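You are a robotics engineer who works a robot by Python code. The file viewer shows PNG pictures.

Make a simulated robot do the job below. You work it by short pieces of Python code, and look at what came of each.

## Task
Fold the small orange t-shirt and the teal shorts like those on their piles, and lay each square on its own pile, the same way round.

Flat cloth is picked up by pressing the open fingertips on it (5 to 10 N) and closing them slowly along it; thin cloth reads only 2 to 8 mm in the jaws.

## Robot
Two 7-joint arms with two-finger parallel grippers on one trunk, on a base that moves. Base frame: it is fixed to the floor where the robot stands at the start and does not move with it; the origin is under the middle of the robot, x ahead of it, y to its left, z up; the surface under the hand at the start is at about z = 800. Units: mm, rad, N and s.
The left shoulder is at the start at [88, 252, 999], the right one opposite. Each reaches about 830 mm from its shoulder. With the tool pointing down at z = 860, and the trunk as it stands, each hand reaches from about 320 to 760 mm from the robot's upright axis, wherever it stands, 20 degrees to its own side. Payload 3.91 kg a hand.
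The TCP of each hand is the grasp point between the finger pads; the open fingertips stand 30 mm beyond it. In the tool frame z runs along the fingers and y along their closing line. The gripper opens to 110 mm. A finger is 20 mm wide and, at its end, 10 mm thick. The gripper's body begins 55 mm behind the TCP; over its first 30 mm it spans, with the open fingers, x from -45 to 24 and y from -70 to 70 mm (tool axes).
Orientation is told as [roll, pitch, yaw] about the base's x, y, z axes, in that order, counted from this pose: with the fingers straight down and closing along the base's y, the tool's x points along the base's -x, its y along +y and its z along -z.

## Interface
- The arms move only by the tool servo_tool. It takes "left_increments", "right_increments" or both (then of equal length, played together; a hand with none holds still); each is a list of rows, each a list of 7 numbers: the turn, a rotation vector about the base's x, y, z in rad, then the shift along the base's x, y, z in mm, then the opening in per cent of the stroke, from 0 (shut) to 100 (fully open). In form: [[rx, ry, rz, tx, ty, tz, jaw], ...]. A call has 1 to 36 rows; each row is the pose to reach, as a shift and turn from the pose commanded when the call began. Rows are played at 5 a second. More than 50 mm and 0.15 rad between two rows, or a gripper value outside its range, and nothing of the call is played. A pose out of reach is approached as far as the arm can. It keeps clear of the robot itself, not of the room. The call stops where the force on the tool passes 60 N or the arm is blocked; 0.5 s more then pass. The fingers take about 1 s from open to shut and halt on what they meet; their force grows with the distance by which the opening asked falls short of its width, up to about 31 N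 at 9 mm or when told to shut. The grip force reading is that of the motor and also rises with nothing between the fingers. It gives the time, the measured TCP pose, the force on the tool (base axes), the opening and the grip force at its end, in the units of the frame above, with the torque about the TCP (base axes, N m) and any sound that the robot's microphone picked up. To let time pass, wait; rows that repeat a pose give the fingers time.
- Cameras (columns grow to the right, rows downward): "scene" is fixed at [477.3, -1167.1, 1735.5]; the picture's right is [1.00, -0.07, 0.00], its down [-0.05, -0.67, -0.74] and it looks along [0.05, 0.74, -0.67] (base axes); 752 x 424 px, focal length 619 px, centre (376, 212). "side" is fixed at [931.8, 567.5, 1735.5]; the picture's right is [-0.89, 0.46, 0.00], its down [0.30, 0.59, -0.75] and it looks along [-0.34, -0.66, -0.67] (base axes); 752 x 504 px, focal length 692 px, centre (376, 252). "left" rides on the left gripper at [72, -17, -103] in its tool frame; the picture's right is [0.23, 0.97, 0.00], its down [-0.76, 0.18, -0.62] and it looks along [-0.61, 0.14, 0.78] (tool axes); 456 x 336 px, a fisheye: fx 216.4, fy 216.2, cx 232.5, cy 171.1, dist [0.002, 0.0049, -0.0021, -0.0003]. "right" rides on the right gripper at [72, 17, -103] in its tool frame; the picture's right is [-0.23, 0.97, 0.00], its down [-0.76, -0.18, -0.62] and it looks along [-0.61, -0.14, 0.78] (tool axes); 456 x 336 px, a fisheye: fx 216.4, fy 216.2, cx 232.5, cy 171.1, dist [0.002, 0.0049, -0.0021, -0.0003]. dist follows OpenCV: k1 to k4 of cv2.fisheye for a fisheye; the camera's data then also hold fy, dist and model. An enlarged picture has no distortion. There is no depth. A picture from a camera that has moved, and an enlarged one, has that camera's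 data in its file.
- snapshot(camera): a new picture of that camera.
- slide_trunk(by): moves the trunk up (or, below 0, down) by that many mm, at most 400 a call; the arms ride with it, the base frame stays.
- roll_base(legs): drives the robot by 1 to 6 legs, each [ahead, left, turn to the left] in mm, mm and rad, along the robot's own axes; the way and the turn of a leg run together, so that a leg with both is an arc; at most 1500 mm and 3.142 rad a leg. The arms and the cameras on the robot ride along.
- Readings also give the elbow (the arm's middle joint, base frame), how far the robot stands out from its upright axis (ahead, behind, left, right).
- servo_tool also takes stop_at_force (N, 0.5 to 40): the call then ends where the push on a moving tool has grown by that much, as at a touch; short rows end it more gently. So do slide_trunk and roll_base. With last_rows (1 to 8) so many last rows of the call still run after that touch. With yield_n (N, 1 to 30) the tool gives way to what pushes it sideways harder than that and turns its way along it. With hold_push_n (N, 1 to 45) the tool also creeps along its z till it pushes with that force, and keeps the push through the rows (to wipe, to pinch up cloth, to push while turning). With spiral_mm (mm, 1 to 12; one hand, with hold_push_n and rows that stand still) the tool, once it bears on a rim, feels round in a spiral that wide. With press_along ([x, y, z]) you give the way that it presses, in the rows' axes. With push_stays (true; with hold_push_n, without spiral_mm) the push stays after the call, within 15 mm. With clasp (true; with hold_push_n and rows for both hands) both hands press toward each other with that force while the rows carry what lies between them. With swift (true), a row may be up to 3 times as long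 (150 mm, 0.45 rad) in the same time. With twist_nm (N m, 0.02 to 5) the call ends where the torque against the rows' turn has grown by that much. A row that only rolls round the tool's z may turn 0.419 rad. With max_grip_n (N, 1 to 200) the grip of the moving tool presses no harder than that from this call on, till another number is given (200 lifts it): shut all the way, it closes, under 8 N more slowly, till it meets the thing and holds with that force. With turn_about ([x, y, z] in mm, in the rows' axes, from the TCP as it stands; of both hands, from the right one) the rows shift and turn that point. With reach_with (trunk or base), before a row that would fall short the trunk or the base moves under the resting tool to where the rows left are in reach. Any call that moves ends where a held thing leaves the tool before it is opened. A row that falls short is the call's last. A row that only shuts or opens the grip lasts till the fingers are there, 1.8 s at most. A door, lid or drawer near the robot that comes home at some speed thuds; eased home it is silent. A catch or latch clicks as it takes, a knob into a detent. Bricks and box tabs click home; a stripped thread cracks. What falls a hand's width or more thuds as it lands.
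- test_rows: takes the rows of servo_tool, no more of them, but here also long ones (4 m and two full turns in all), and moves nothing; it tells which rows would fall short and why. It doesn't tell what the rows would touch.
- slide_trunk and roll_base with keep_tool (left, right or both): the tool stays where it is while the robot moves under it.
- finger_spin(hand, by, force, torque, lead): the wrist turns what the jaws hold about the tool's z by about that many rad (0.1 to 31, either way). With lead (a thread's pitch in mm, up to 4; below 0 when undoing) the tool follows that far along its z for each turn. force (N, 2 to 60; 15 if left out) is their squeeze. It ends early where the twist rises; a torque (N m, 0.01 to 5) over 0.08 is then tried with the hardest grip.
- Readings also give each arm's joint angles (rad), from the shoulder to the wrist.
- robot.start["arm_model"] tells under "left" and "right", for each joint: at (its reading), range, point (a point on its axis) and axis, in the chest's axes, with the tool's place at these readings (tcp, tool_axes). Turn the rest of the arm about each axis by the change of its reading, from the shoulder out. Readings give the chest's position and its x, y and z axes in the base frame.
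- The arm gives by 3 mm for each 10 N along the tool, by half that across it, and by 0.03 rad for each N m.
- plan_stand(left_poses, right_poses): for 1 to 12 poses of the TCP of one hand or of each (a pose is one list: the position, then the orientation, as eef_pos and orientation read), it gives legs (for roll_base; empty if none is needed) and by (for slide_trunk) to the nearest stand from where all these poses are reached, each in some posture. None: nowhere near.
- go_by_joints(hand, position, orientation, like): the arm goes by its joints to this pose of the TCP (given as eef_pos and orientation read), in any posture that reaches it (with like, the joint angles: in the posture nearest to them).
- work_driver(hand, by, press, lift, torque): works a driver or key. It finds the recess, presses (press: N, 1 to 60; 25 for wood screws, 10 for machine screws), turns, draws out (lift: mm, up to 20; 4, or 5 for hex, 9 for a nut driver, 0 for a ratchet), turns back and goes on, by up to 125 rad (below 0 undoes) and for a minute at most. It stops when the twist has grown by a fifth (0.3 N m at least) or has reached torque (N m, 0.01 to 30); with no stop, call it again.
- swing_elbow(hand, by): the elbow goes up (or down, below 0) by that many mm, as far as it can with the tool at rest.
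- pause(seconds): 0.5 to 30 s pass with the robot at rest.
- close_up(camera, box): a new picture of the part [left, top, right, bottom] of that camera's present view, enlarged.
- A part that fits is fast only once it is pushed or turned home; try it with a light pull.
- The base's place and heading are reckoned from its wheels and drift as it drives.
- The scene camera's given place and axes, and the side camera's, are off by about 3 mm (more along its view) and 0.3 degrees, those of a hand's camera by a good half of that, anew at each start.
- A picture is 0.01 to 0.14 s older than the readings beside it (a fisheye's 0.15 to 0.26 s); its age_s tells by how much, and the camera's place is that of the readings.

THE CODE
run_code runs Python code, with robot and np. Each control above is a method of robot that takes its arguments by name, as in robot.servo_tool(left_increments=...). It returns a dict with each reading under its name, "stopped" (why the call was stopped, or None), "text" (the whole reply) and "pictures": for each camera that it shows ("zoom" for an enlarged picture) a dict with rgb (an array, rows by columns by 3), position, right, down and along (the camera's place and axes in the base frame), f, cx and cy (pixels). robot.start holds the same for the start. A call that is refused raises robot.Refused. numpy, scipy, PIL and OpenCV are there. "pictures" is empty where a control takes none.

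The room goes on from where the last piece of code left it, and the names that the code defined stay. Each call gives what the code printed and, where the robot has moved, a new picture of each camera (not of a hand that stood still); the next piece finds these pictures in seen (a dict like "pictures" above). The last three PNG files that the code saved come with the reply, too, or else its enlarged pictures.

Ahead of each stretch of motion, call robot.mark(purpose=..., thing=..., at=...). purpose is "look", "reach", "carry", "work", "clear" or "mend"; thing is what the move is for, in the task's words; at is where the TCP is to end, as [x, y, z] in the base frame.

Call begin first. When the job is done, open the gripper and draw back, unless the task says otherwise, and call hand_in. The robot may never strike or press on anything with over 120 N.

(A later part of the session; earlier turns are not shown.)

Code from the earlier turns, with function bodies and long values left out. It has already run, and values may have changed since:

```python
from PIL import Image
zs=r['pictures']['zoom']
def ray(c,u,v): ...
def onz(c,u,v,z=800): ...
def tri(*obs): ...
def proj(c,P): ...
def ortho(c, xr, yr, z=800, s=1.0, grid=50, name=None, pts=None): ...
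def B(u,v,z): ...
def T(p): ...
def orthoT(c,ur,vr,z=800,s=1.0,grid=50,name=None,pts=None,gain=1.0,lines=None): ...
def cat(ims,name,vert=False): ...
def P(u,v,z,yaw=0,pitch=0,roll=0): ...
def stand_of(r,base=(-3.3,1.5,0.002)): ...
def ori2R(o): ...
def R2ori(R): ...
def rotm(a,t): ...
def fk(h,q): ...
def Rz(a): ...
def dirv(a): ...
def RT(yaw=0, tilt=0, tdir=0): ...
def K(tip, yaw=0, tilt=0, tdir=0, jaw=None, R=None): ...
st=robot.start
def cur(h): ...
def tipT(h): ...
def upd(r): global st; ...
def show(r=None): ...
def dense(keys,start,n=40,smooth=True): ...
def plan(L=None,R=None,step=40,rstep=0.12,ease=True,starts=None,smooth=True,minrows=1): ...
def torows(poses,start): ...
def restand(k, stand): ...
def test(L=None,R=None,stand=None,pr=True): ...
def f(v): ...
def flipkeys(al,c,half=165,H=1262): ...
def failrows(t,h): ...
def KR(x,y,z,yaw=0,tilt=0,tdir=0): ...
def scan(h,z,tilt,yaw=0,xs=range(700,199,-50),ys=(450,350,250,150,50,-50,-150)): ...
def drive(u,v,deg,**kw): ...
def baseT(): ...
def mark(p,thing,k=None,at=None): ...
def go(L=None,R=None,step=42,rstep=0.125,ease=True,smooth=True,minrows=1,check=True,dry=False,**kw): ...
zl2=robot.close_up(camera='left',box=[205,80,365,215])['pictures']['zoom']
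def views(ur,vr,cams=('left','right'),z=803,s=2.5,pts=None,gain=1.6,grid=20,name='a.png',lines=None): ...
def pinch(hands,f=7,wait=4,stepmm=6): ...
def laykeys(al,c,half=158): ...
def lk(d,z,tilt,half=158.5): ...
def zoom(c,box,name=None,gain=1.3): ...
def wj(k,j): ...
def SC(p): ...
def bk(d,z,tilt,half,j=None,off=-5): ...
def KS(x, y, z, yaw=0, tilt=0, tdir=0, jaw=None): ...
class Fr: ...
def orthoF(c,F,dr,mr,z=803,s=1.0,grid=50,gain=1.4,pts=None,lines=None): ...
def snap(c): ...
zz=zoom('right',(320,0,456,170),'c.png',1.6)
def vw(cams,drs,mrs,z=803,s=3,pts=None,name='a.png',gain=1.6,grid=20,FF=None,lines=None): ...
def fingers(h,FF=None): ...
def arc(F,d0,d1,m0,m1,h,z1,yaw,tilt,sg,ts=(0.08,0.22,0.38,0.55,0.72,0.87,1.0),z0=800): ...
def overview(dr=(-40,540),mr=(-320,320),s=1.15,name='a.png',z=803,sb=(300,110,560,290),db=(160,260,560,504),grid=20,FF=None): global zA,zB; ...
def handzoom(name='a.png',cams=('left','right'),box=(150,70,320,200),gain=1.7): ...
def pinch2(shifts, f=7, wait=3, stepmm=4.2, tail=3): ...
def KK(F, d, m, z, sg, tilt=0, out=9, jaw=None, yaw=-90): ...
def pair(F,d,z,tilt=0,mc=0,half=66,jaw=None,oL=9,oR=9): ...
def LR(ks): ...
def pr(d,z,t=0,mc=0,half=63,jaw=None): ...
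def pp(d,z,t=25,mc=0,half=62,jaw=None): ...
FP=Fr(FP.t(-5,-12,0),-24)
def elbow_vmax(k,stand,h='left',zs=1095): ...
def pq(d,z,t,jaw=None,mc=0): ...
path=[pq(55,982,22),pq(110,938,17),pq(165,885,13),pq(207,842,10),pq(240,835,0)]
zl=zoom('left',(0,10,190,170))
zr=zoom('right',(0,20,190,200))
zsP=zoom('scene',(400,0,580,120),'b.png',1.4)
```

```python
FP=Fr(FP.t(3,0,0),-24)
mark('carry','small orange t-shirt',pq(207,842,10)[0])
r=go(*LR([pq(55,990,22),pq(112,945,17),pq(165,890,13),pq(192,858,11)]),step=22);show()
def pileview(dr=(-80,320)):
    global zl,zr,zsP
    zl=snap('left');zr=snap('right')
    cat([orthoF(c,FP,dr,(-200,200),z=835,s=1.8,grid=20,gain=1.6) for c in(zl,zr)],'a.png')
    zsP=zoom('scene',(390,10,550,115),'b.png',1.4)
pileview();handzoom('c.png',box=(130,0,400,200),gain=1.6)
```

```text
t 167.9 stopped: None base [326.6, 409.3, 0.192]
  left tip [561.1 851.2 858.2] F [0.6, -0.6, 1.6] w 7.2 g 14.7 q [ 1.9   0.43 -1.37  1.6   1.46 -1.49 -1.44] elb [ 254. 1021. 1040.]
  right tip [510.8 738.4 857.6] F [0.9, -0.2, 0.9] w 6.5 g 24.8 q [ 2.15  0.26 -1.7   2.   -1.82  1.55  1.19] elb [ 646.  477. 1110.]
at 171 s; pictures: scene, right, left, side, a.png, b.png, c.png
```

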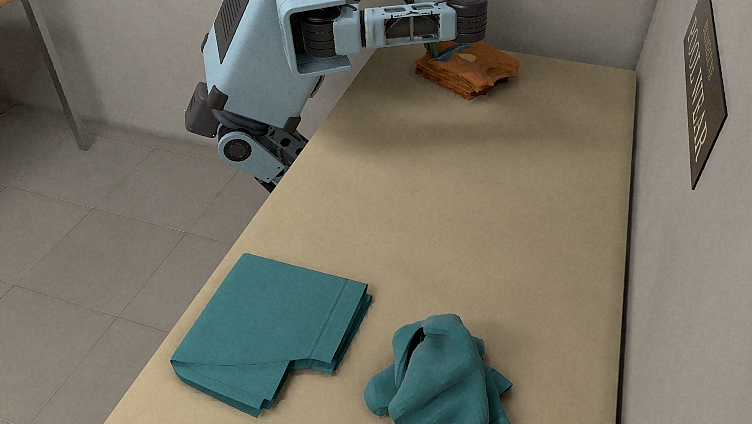

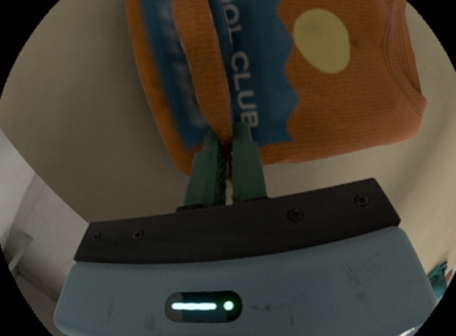

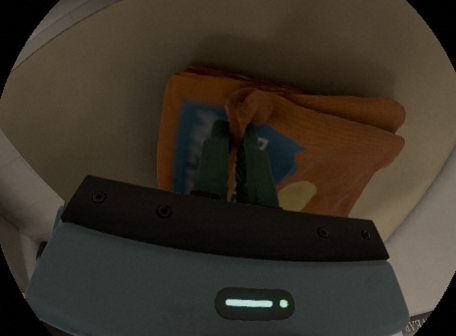

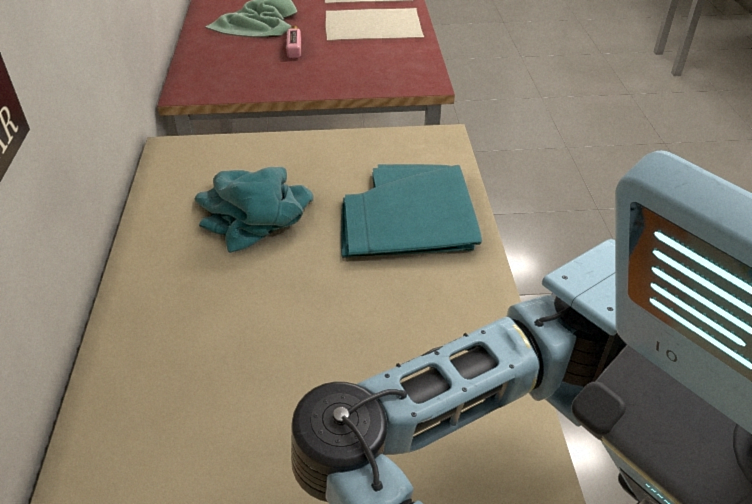

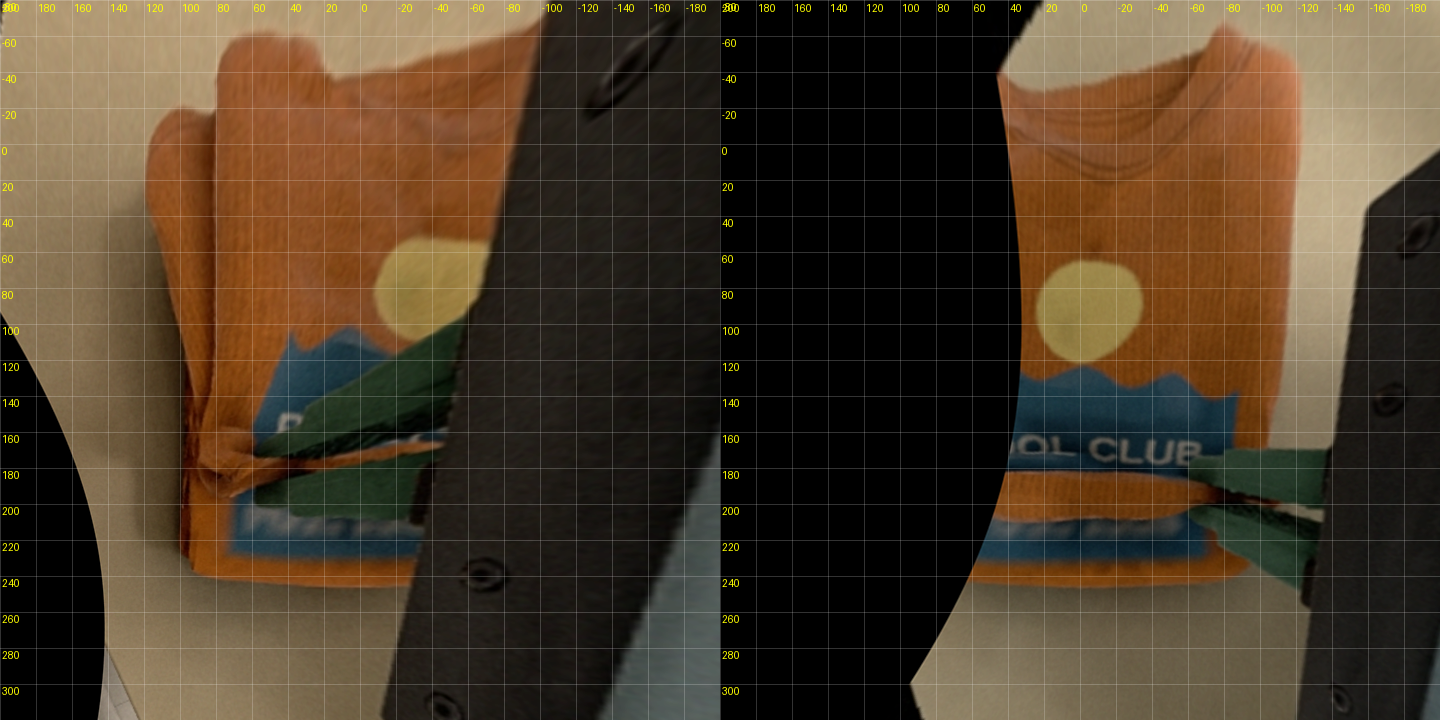

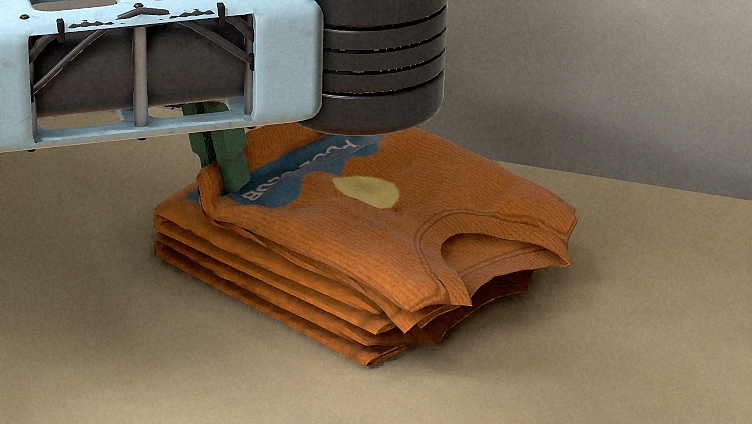

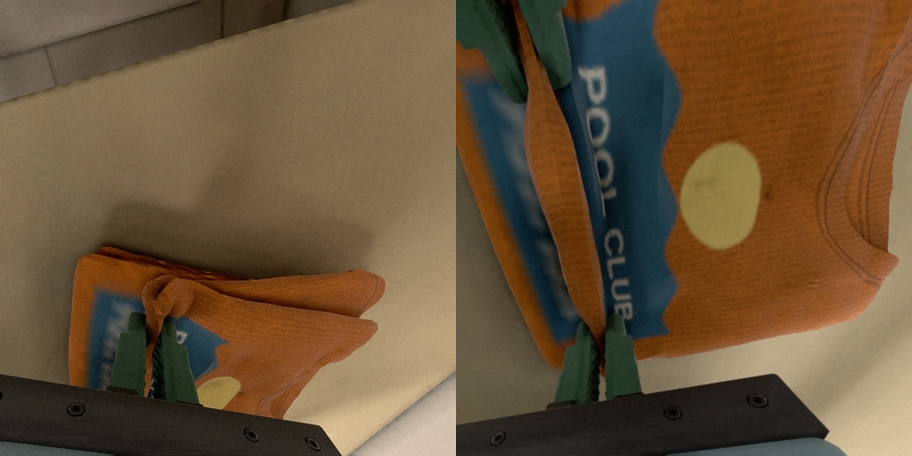

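```python
r=go(*LR([pq(198,851,7)]),step=8,minrows=2);show()
mark('clear','small orange t-shirt',pq(216,856,0)[0])
r=go(*LR([pq(216,856,0,jaw=44)]),step=8,minrows=4);show()
pileview();handzoom('c.png',box=(130,0,400,200),gain=1.8)
```

```text
t 176.3 stopped: None base [326.6, 409.2, 0.192]
  left tip [556.1 854.9 853. ] F [0.9, -1.8, 4.3] w 7.6 g 15.7 q [ 1.91  0.4  -1.39  1.56  1.48 -1.54 -1.46] elb [ 262. 1016. 1042.]
  right tip [505.3 741.1 852.8] F [2.5, -1.2, 4.1] w 6.8 g 25.4 q [ 2.12  0.28 -1.68  2.   -1.82  1.5   1.18] elb [ 650.  470. 1101.]
t 177.9 stopped: None base [326.6, 409.2, 0.192]
  left tip [537.6 862.1 853.9] F [0.4, -0.2, 0.9] w 43.9 g 0.0 q [ 1.94  0.38 -1.42  1.53  1.51 -1.66 -1.44] elb [ 269. 1012. 1050.]
  right tip [487.3 748.7 854.2] F [-0.2, -0.3, 0.0] w 44.3 g 0.4 q [ 2.08  0.3  -1.64  2.01 -1.79  1.44  1.17] elb [ 653.  462. 1089.]
at 178 s; pictures: scene, right, left, side, a.png, b.png, c.png
```

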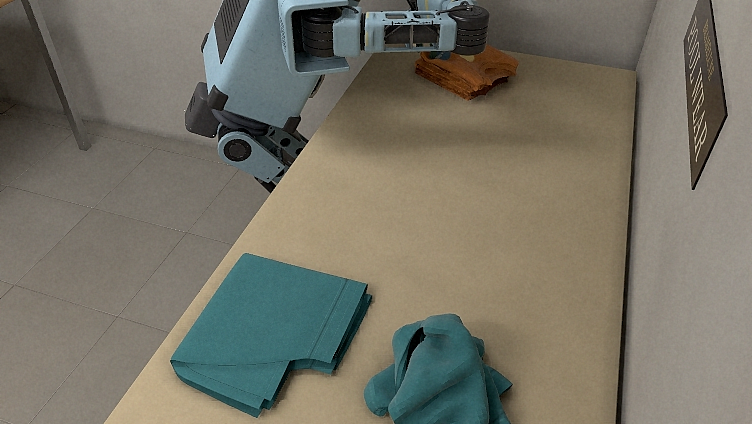

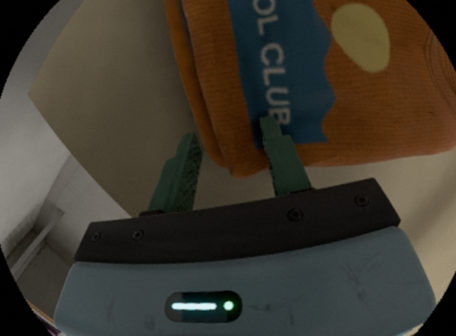

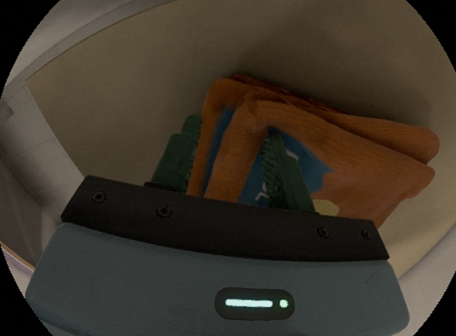

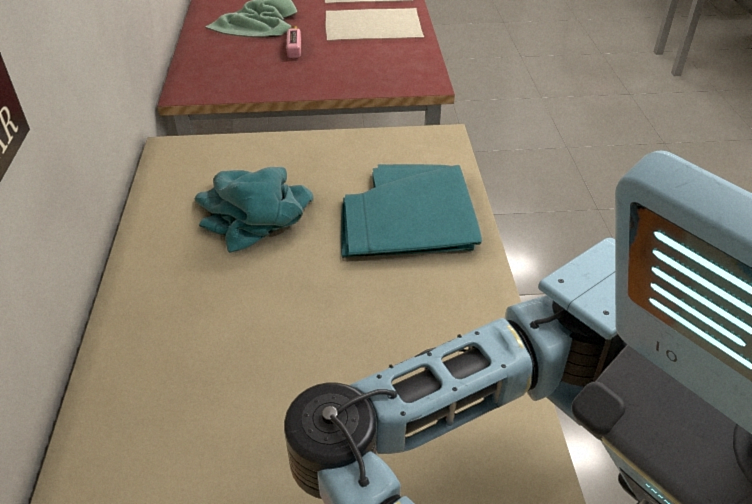

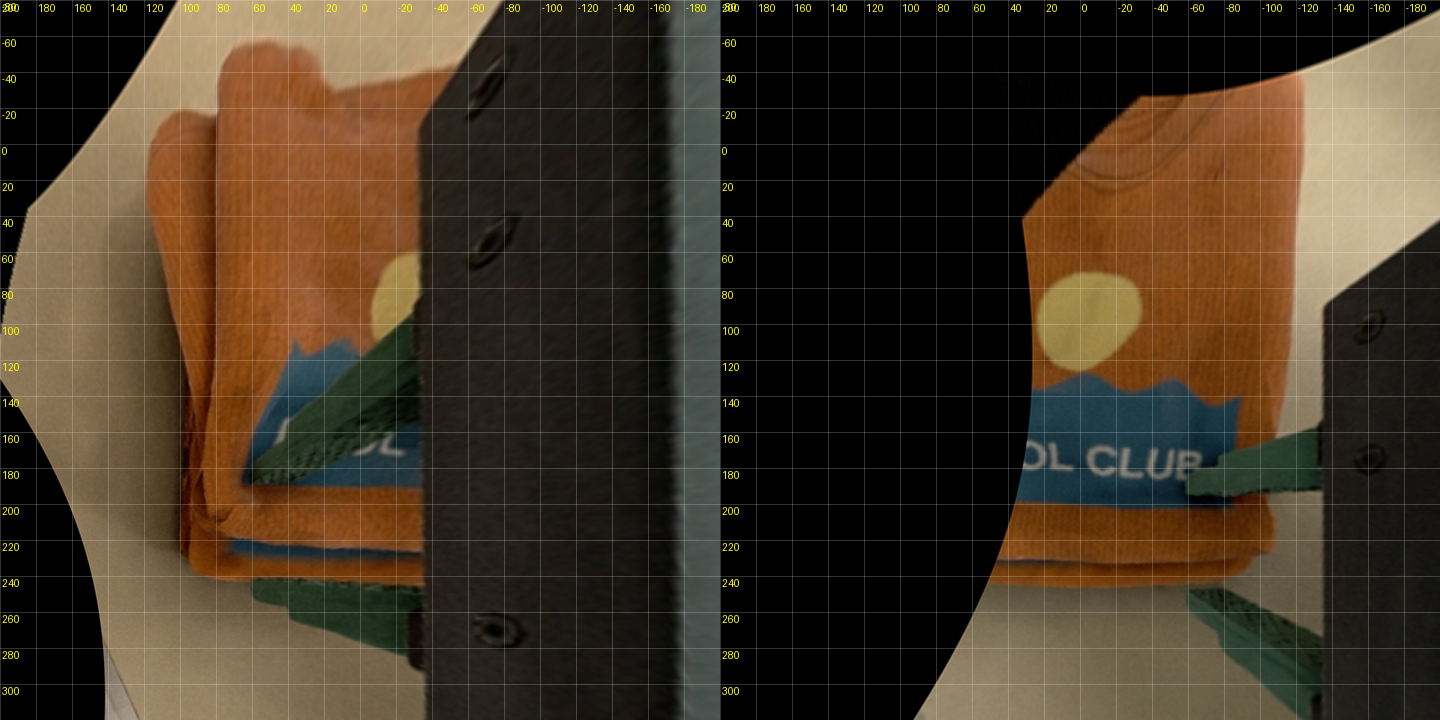

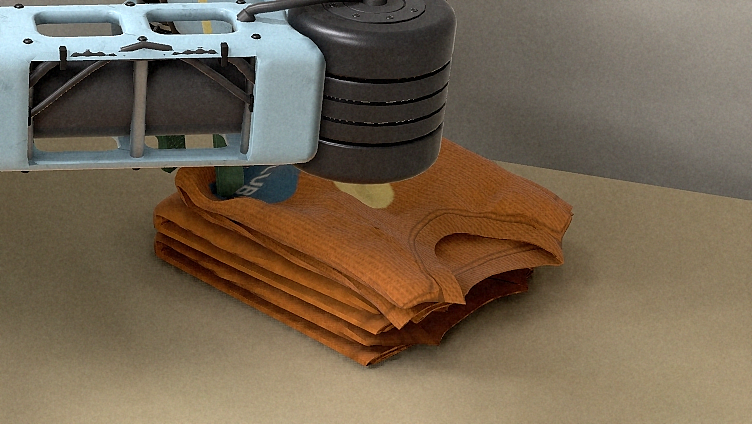

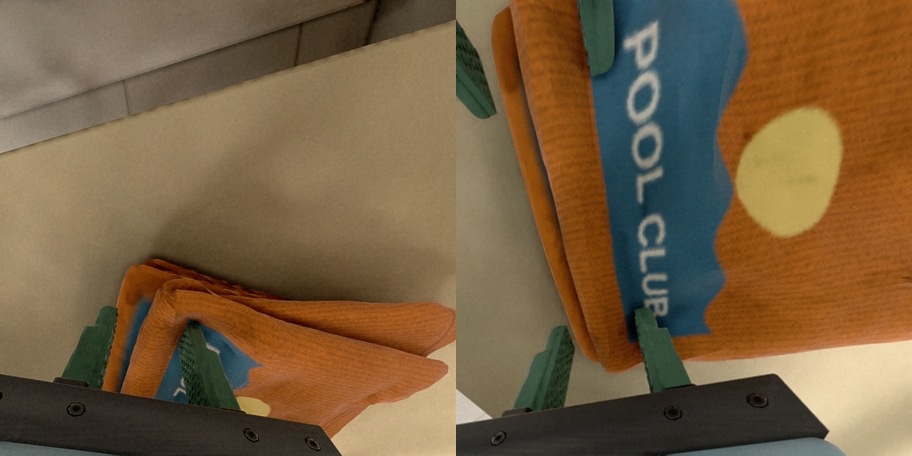

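```python
mark('work','small orange t-shirt',pq(244,851,0)[0])
r=go(*LR([pq(217,851.5,0),pq(232,851.5,0)]),step=5,smooth=False);show()
pileview();handzoom('c.png',box=(130,0,456,220),gain=1.8)
```

```text
t 179.7 stopped: None base [326.6, 409.3, 0.192]
  left tip [524.  867.7 852. ] F [0.6, -0.4, 0.5] w 43.9 g 0.3 q [ 1.93  0.43 -1.41  1.59  1.51 -1.65 -1.44] elb [ 256. 1021. 1047.]
  right tip [474.  755.1 852. ] F [0.2, -0.5, 0.4] w 44.3 g 0.4 q [ 2.09  0.26 -1.65  2.   -1.79  1.43  1.2 ] elb [ 648.  475. 1090.]
at 181 s; pictures: scene, right, left, side, a.png, b.png, c.png
```

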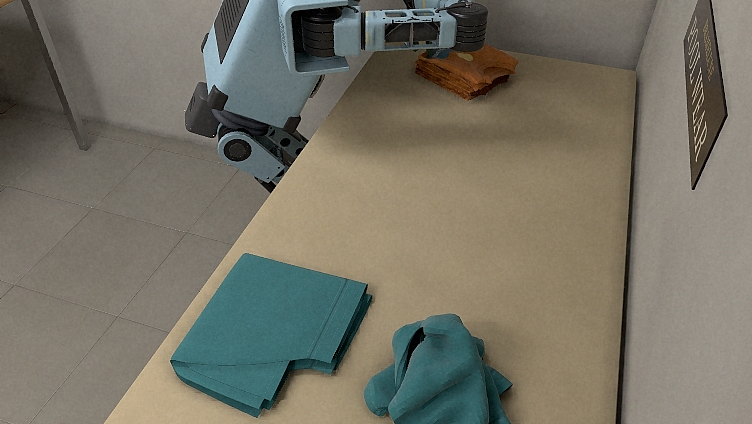

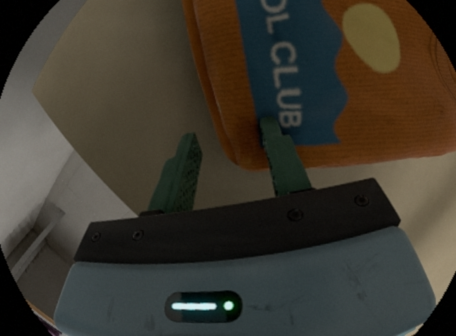

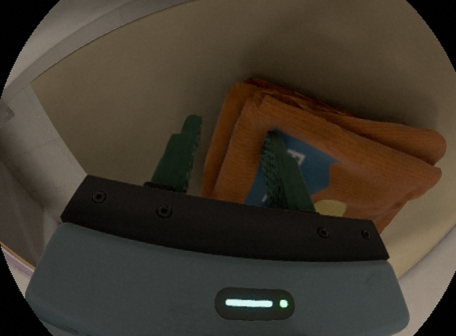

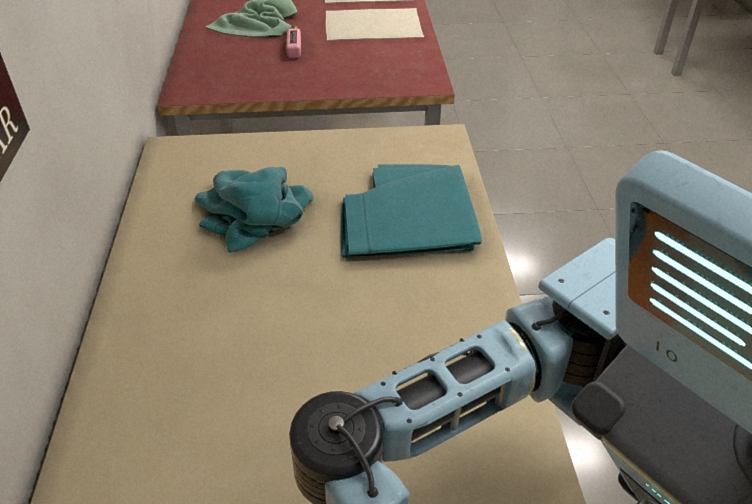

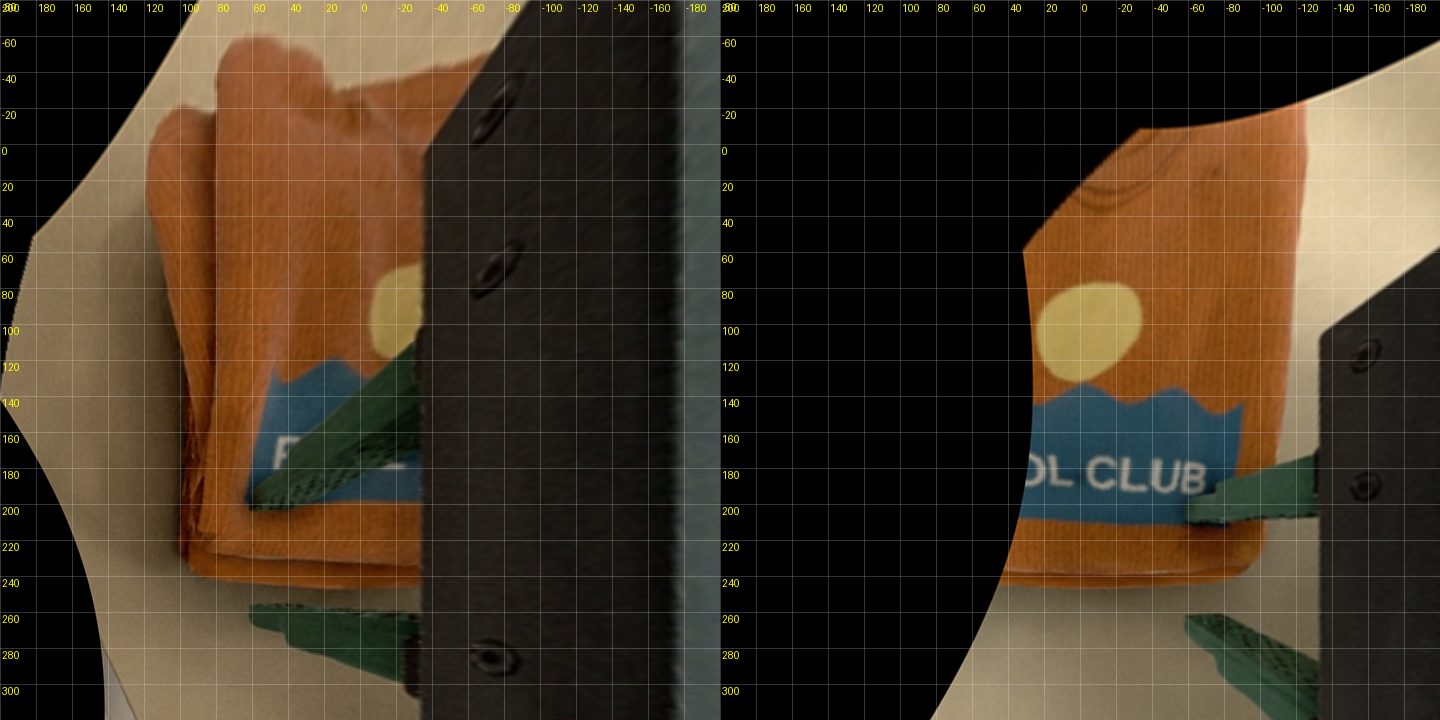

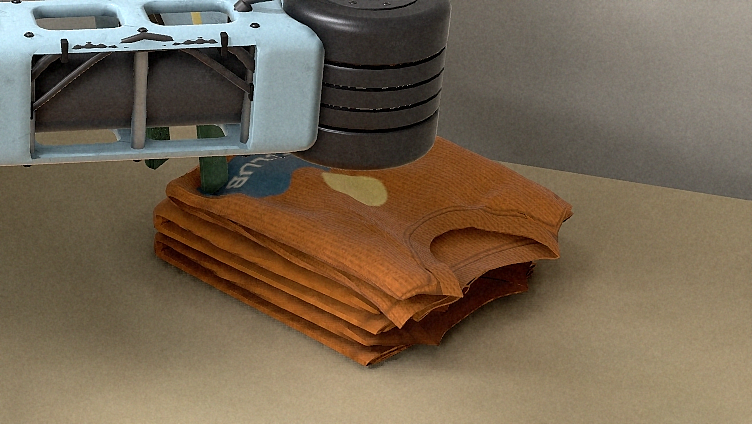

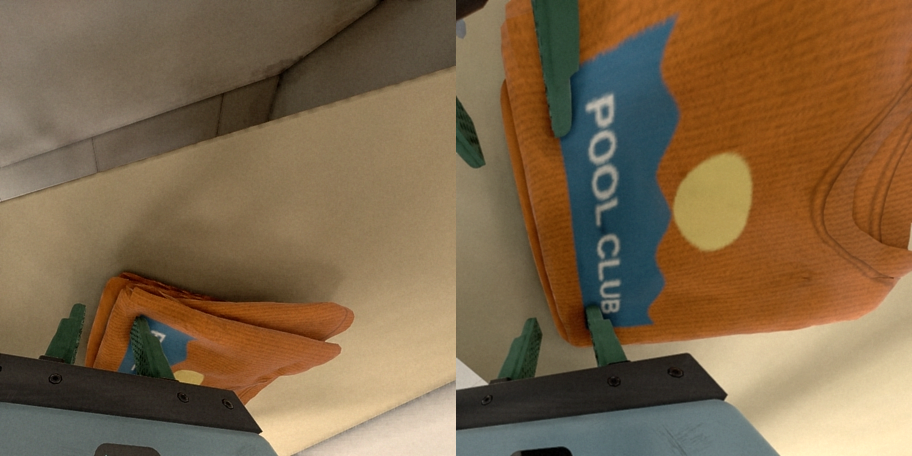

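```python
k1=(pq(252,850.3,-2)[0],pq(248,850.3,-2)[1])
print(elbow_vmax(k1[0],baseT()))
r=go(*LR([pq(233,850.3,-1),k1]),step=5,smooth=False);show()
mark('clear','small orange t-shirt',pq(190,960,0)[0])
r=go(*LR([pq(248,885,-2),pq(205,960,0)]),step=25);show()
zl=snap('left');zr=snap('right')
cat([orthoF(c,FP,(-80,320),(-200,200),z=855,s=1.8,grid=20,gain=1.6) for c in(zl,zr)],'a.png')
zsP=zoom('scene',(390,10,550,115),'b.png',1.4);handzoom('c.png',box=(130,0,400,220),gain=1.8)
```

```text
(484, 1029)
t 182.7 stopped: None base [326.6, 409.3, 0.192]
  left tip [506.3 876.6 850.1] F [0.8, -0.9, 0.9] w 43.9 g 0.0 q [ 1.94  0.47 -1.44  1.64  1.52 -1.66 -1.41] elb [ 244. 1029. 1051.]
  right tip [459.3 760.9 850.3] F [0.4, -0.7, 1.4] w 44.3 g 0.3 q [ 2.08  0.24 -1.64  1.99 -1.79  1.42  1.22] elb [ 643.  483. 1086.]
t 184.5 stopped: None base [326.6, 409.3, 0.192]
  left tip [548.8 857.  960.3] F [0.4, -0.3, 0.0] w 43.9 g 0.0 q [ 2.14  0.32 -1.38  1.45  1.68 -1.78 -1.44] elb [ 284. 1002. 1114.]
  right tip [497.7 744.2 959.8] F [0.1, 0.3, -0.1] w 43.9 g 0.1 q [ 2.26  0.34 -1.48  1.98 -1.54  1.55  1.1 ] elb [ 653.  450. 1147.]
at 185 s; pictures: scene, right, left, side, a.png, b.png, c.png
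```

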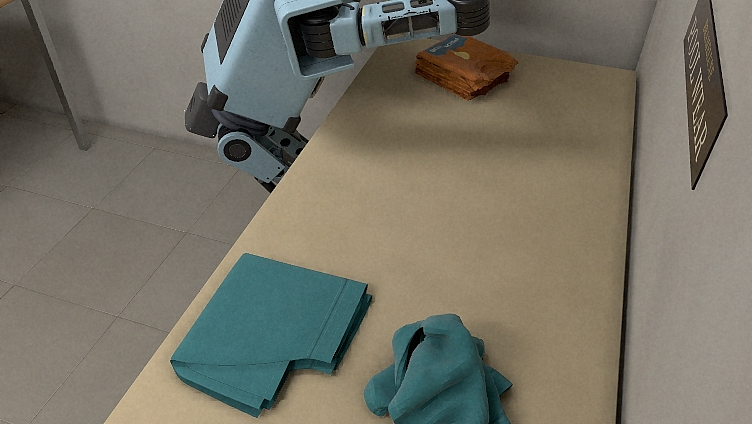

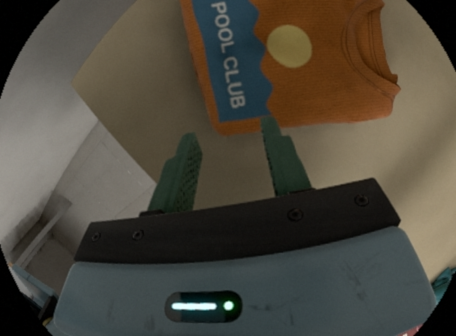

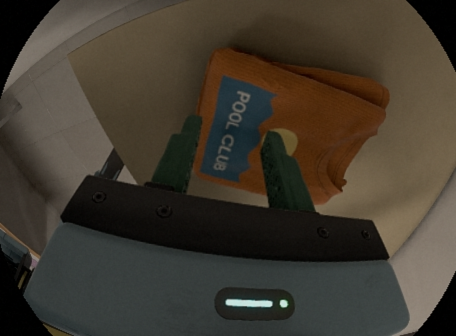

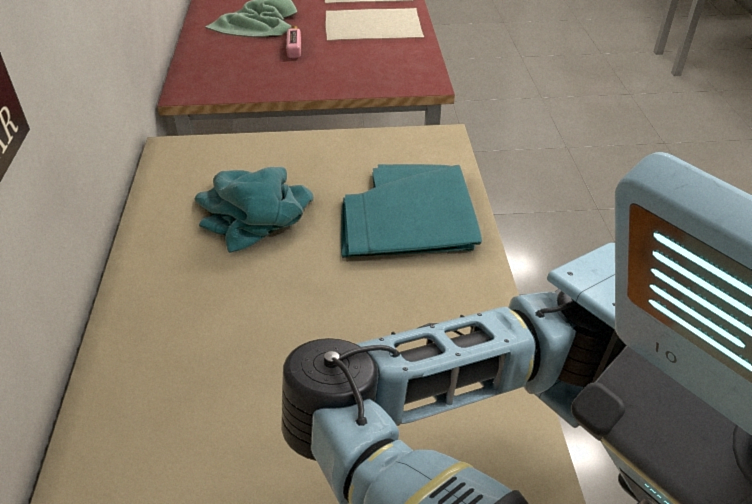

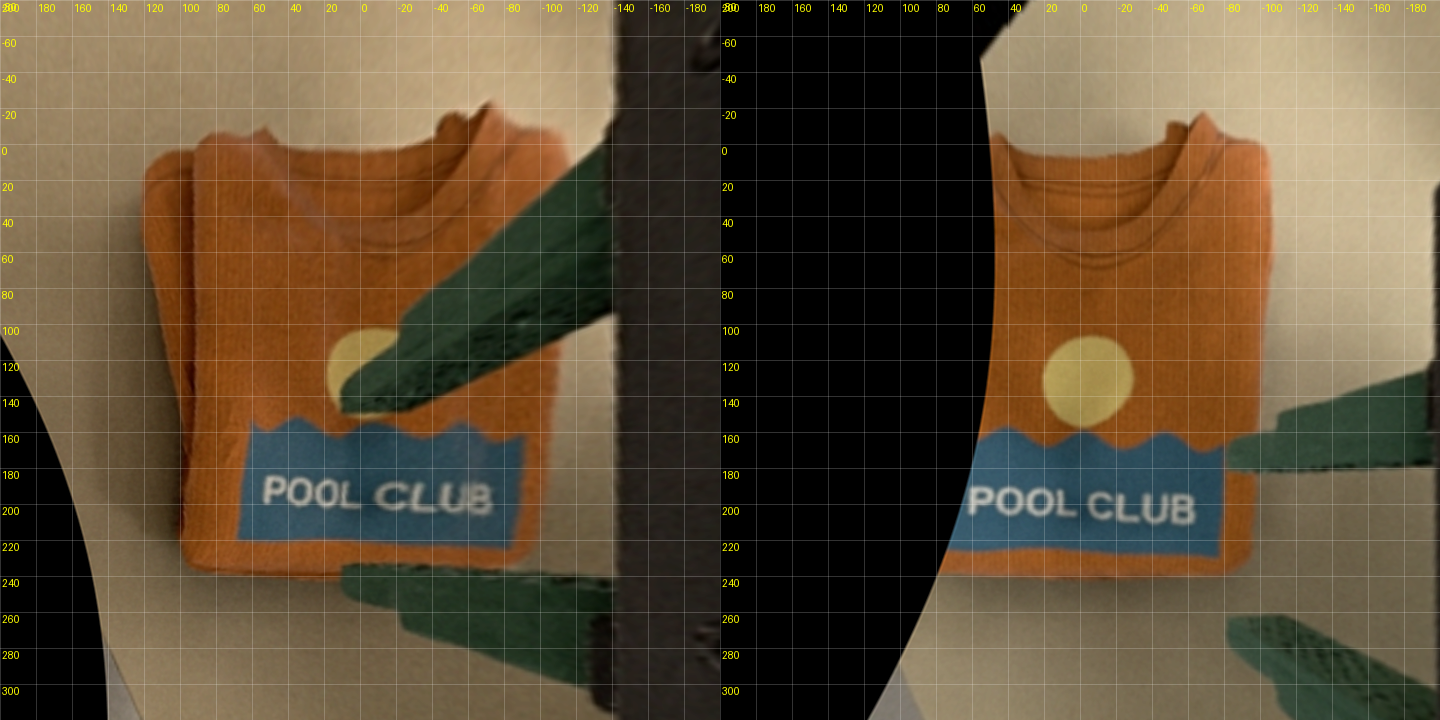

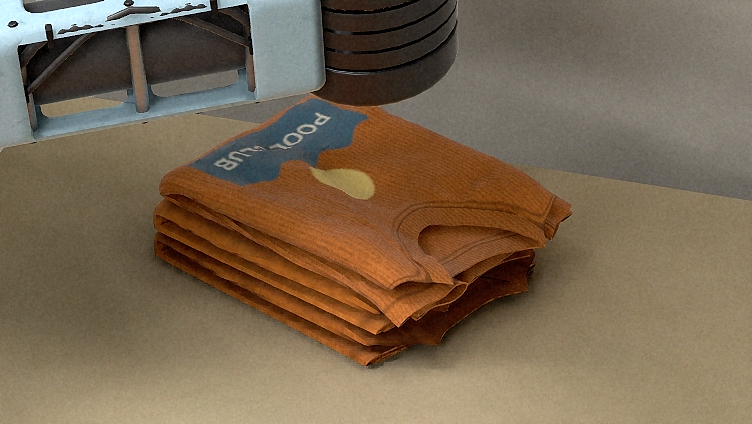

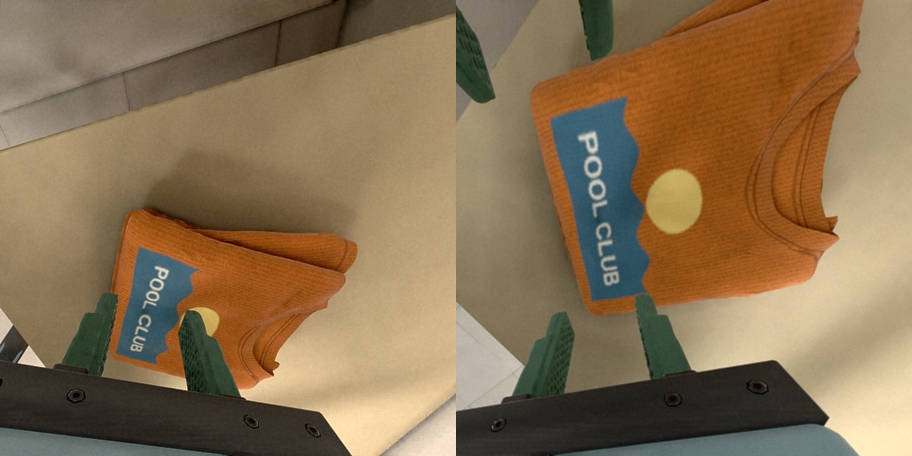

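```python
cl=zoom('left',(180,30,400,220));cr=zoom('right',(180,0,410,150))
cat([Image.fromarray(np.clip(c['rgb']*1.9,0,255).astype(np.uint8)).resize((c['rgb'].shape[1]*3//2,c['rgb'].shape[0]*3//2),Image.LANCZOS) for c in(cl,cr)],'a.png')
print(cl['rgb'].shape,cr['rgb'].shape)
for nm,A,Bq in[('sun',(344,183),None)]:
    print(nm,FP.fb(tri((zsP,*A),(zr,290,46))[0]))
print('collar tip R',FP.fb(tri((zsP,455,286),(zr,401,88))[0]))
print('print corner R',FP.fb(tri((zsP,185,166),(zr,219,122))[0]))
print('sun on pile',FP.fb(tri((zs,347,184),(zl2,452/2,390/2))[0]))
```

```text
(456, 456, 3) (456, 456, 3)
sun [128.   -1.3 854.1]
collar tip R [-19.3 -66.2 854.9]
print corner R [223.3 -70.9 863.5]
sun on pile [135.9 -33.  834.8]
at 185 s; pictures: a.png
```

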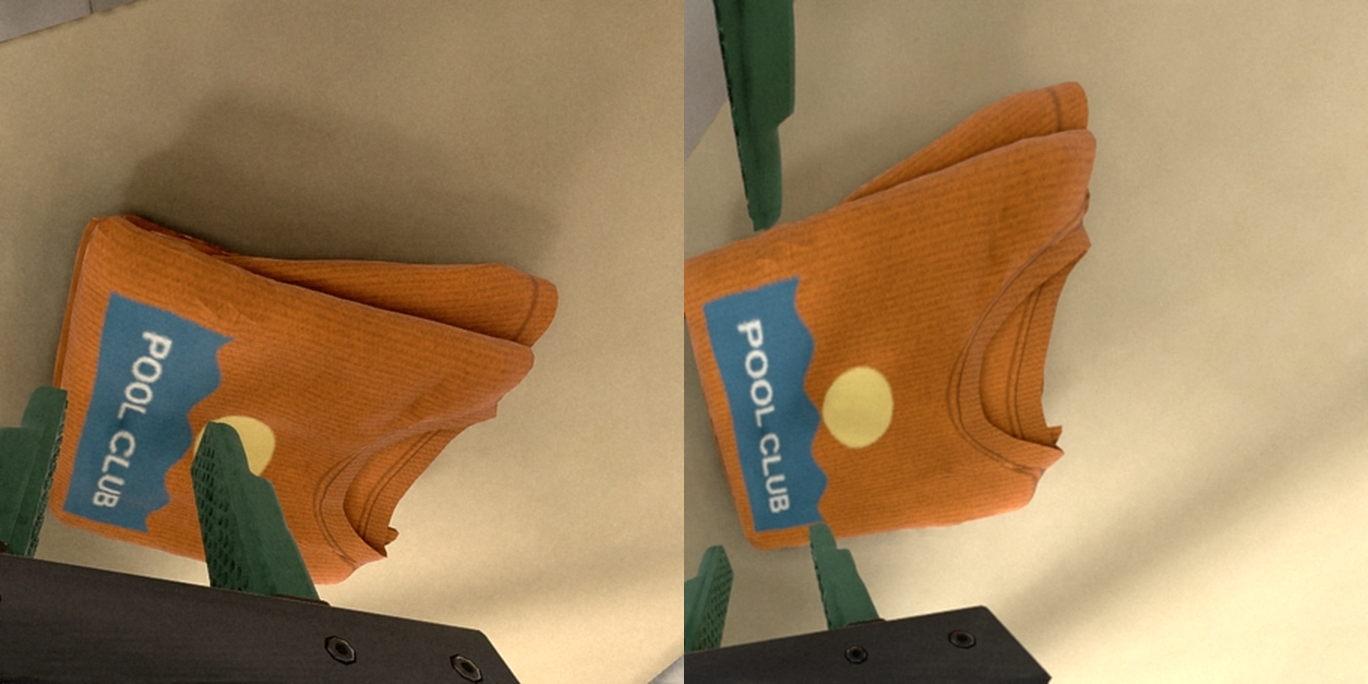

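```python
def lkey(d,m,z,t=26,jaw=None): return KK(FP,d,m,z,1,t,2,jaw)
ks=[lkey(100,140,925,16,10),lkey(42,152,870,26,0),lkey(38,148,843),lkey(38,104,843),lkey(40,120,850),lkey(90,110,940,20)]
print([elbow_vmax(k,baseT()) for k in ks])
mark('work','small orange t-shirt',ks[3])
r=go(ks,None,step=18);show()
zl=snap('left');zr=snap('right')
cat([orthoF(c,FP,(-80,320),(-200,200),z=852,s=1.8,grid=20,gain=1.6) for c in(zl,zoom('right',(170,0,420,150)))],'a.png')
zsP=zoom('scene',(390,10,550,115),'b.png',1.4)
```

```text
[(591, 960), (615, 929), (618, 923), (591, 940), (598, 939), (570, 970)]
t 189.6 stopped: None base [326.6, 409.3, 0.192]
  left tip [673.  855.  939.6] F [0.3, -0.2, 0.5] w 0.0 g 20.6 q [ 2.06  0.2  -1.32  1.17  1.49 -1.43 -1.64] elb [ 315.  971. 1087.]
  right tip [498.3 744.7 959.5] F [0.3, 0.2, 0.2] w 43.9 g 0.1 q [ 2.25  0.34 -1.48  1.98 -1.54  1.55  1.1 ] elb [ 653.  450. 1147.]
at 190 s; pictures: scene, left, side, a.png, b.png
```

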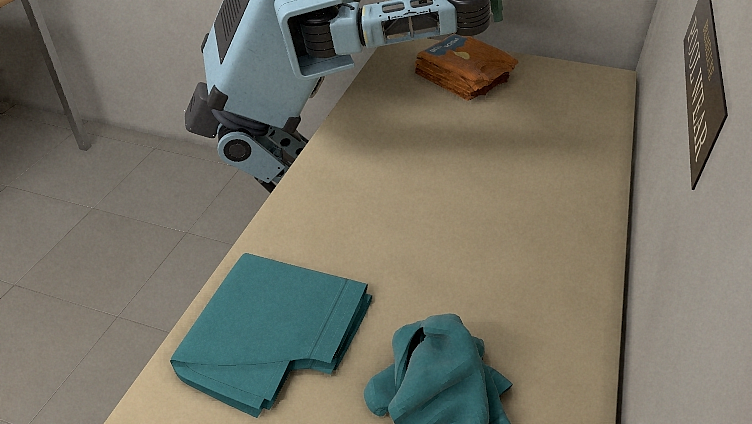

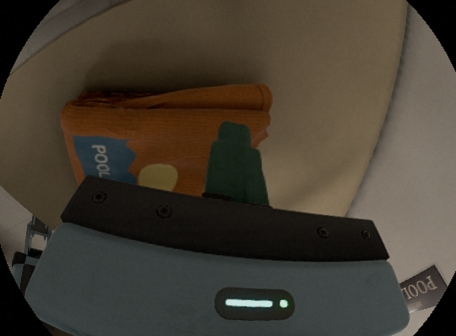

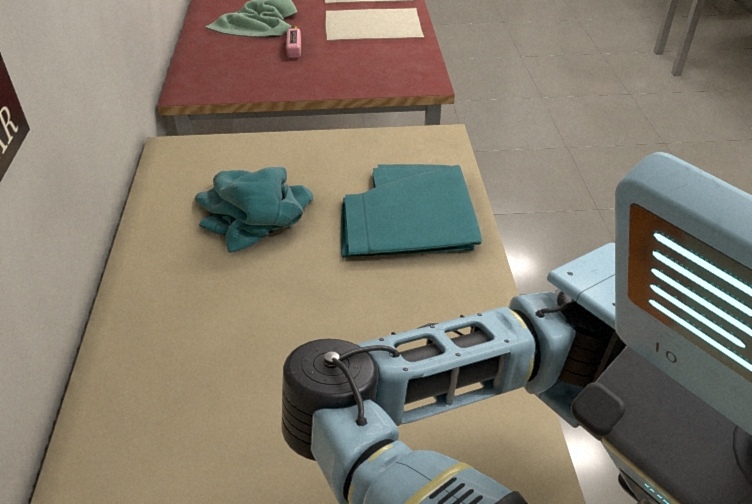

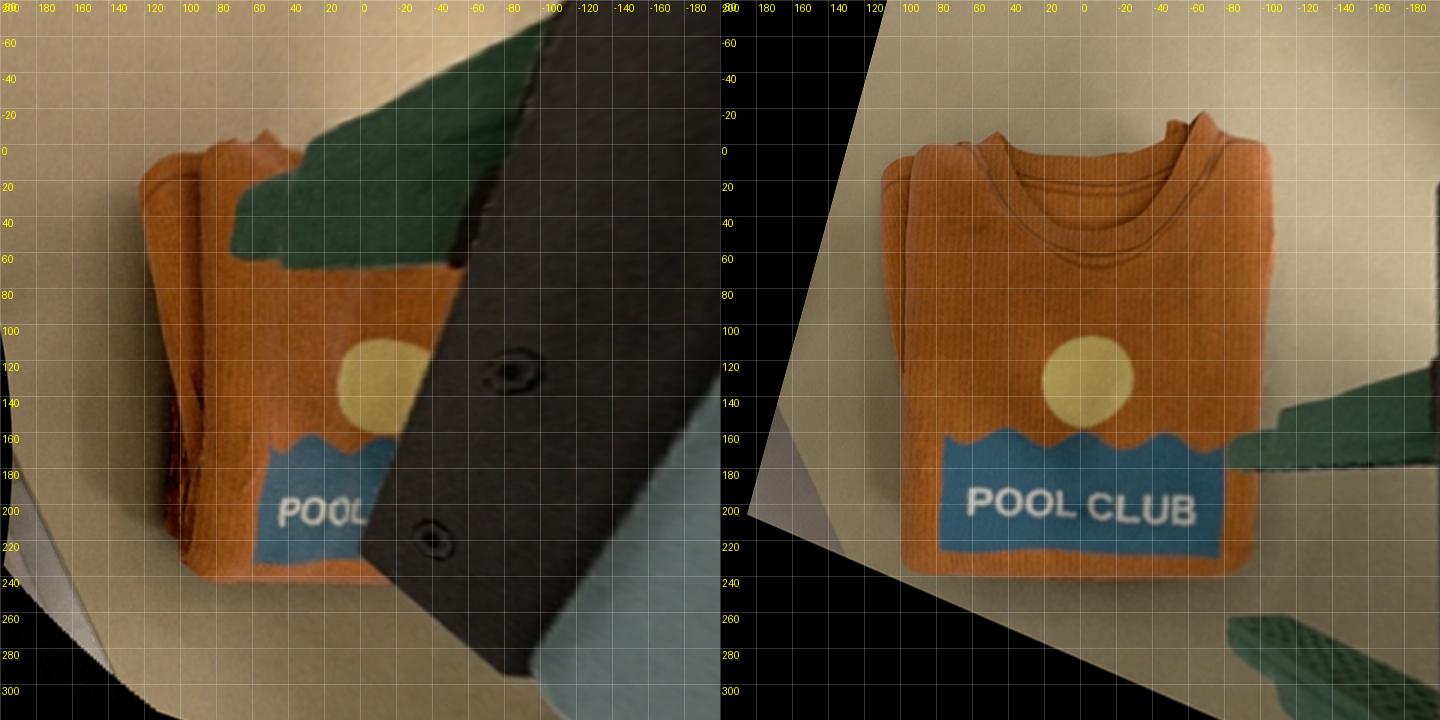

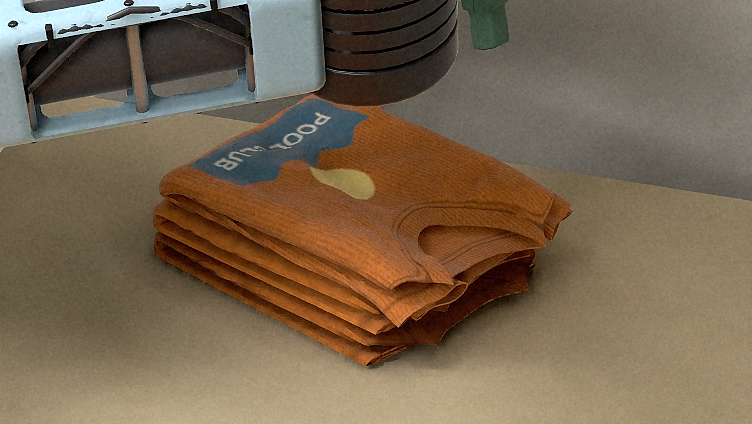

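```python
def big(c,box,name,gain=1.8,sc=1.6):
    z=zoom(c,box);im=Image.fromarray(np.clip(255*(z['rgb']/255.*gain)**0.85,0,255).astype(np.uint8));im=im.resize((int(im.width*sc),int(im.height*sc)),Image.LANCZOS);im.save(name);return z
h1=big('side',(188,158,320,256),'a.png',1.9);h2=big('scene',(355,308,520,424),'b.png',1.9)
Image.fromarray(np.clip(zz['rgb'][200:456,90:346]*1.6,0,255).astype(np.uint8)).resize((900,900),Image.LANCZOS).save('c.png')
```

```text
at 190 s; pictures: a.png, b.png, c.png
```

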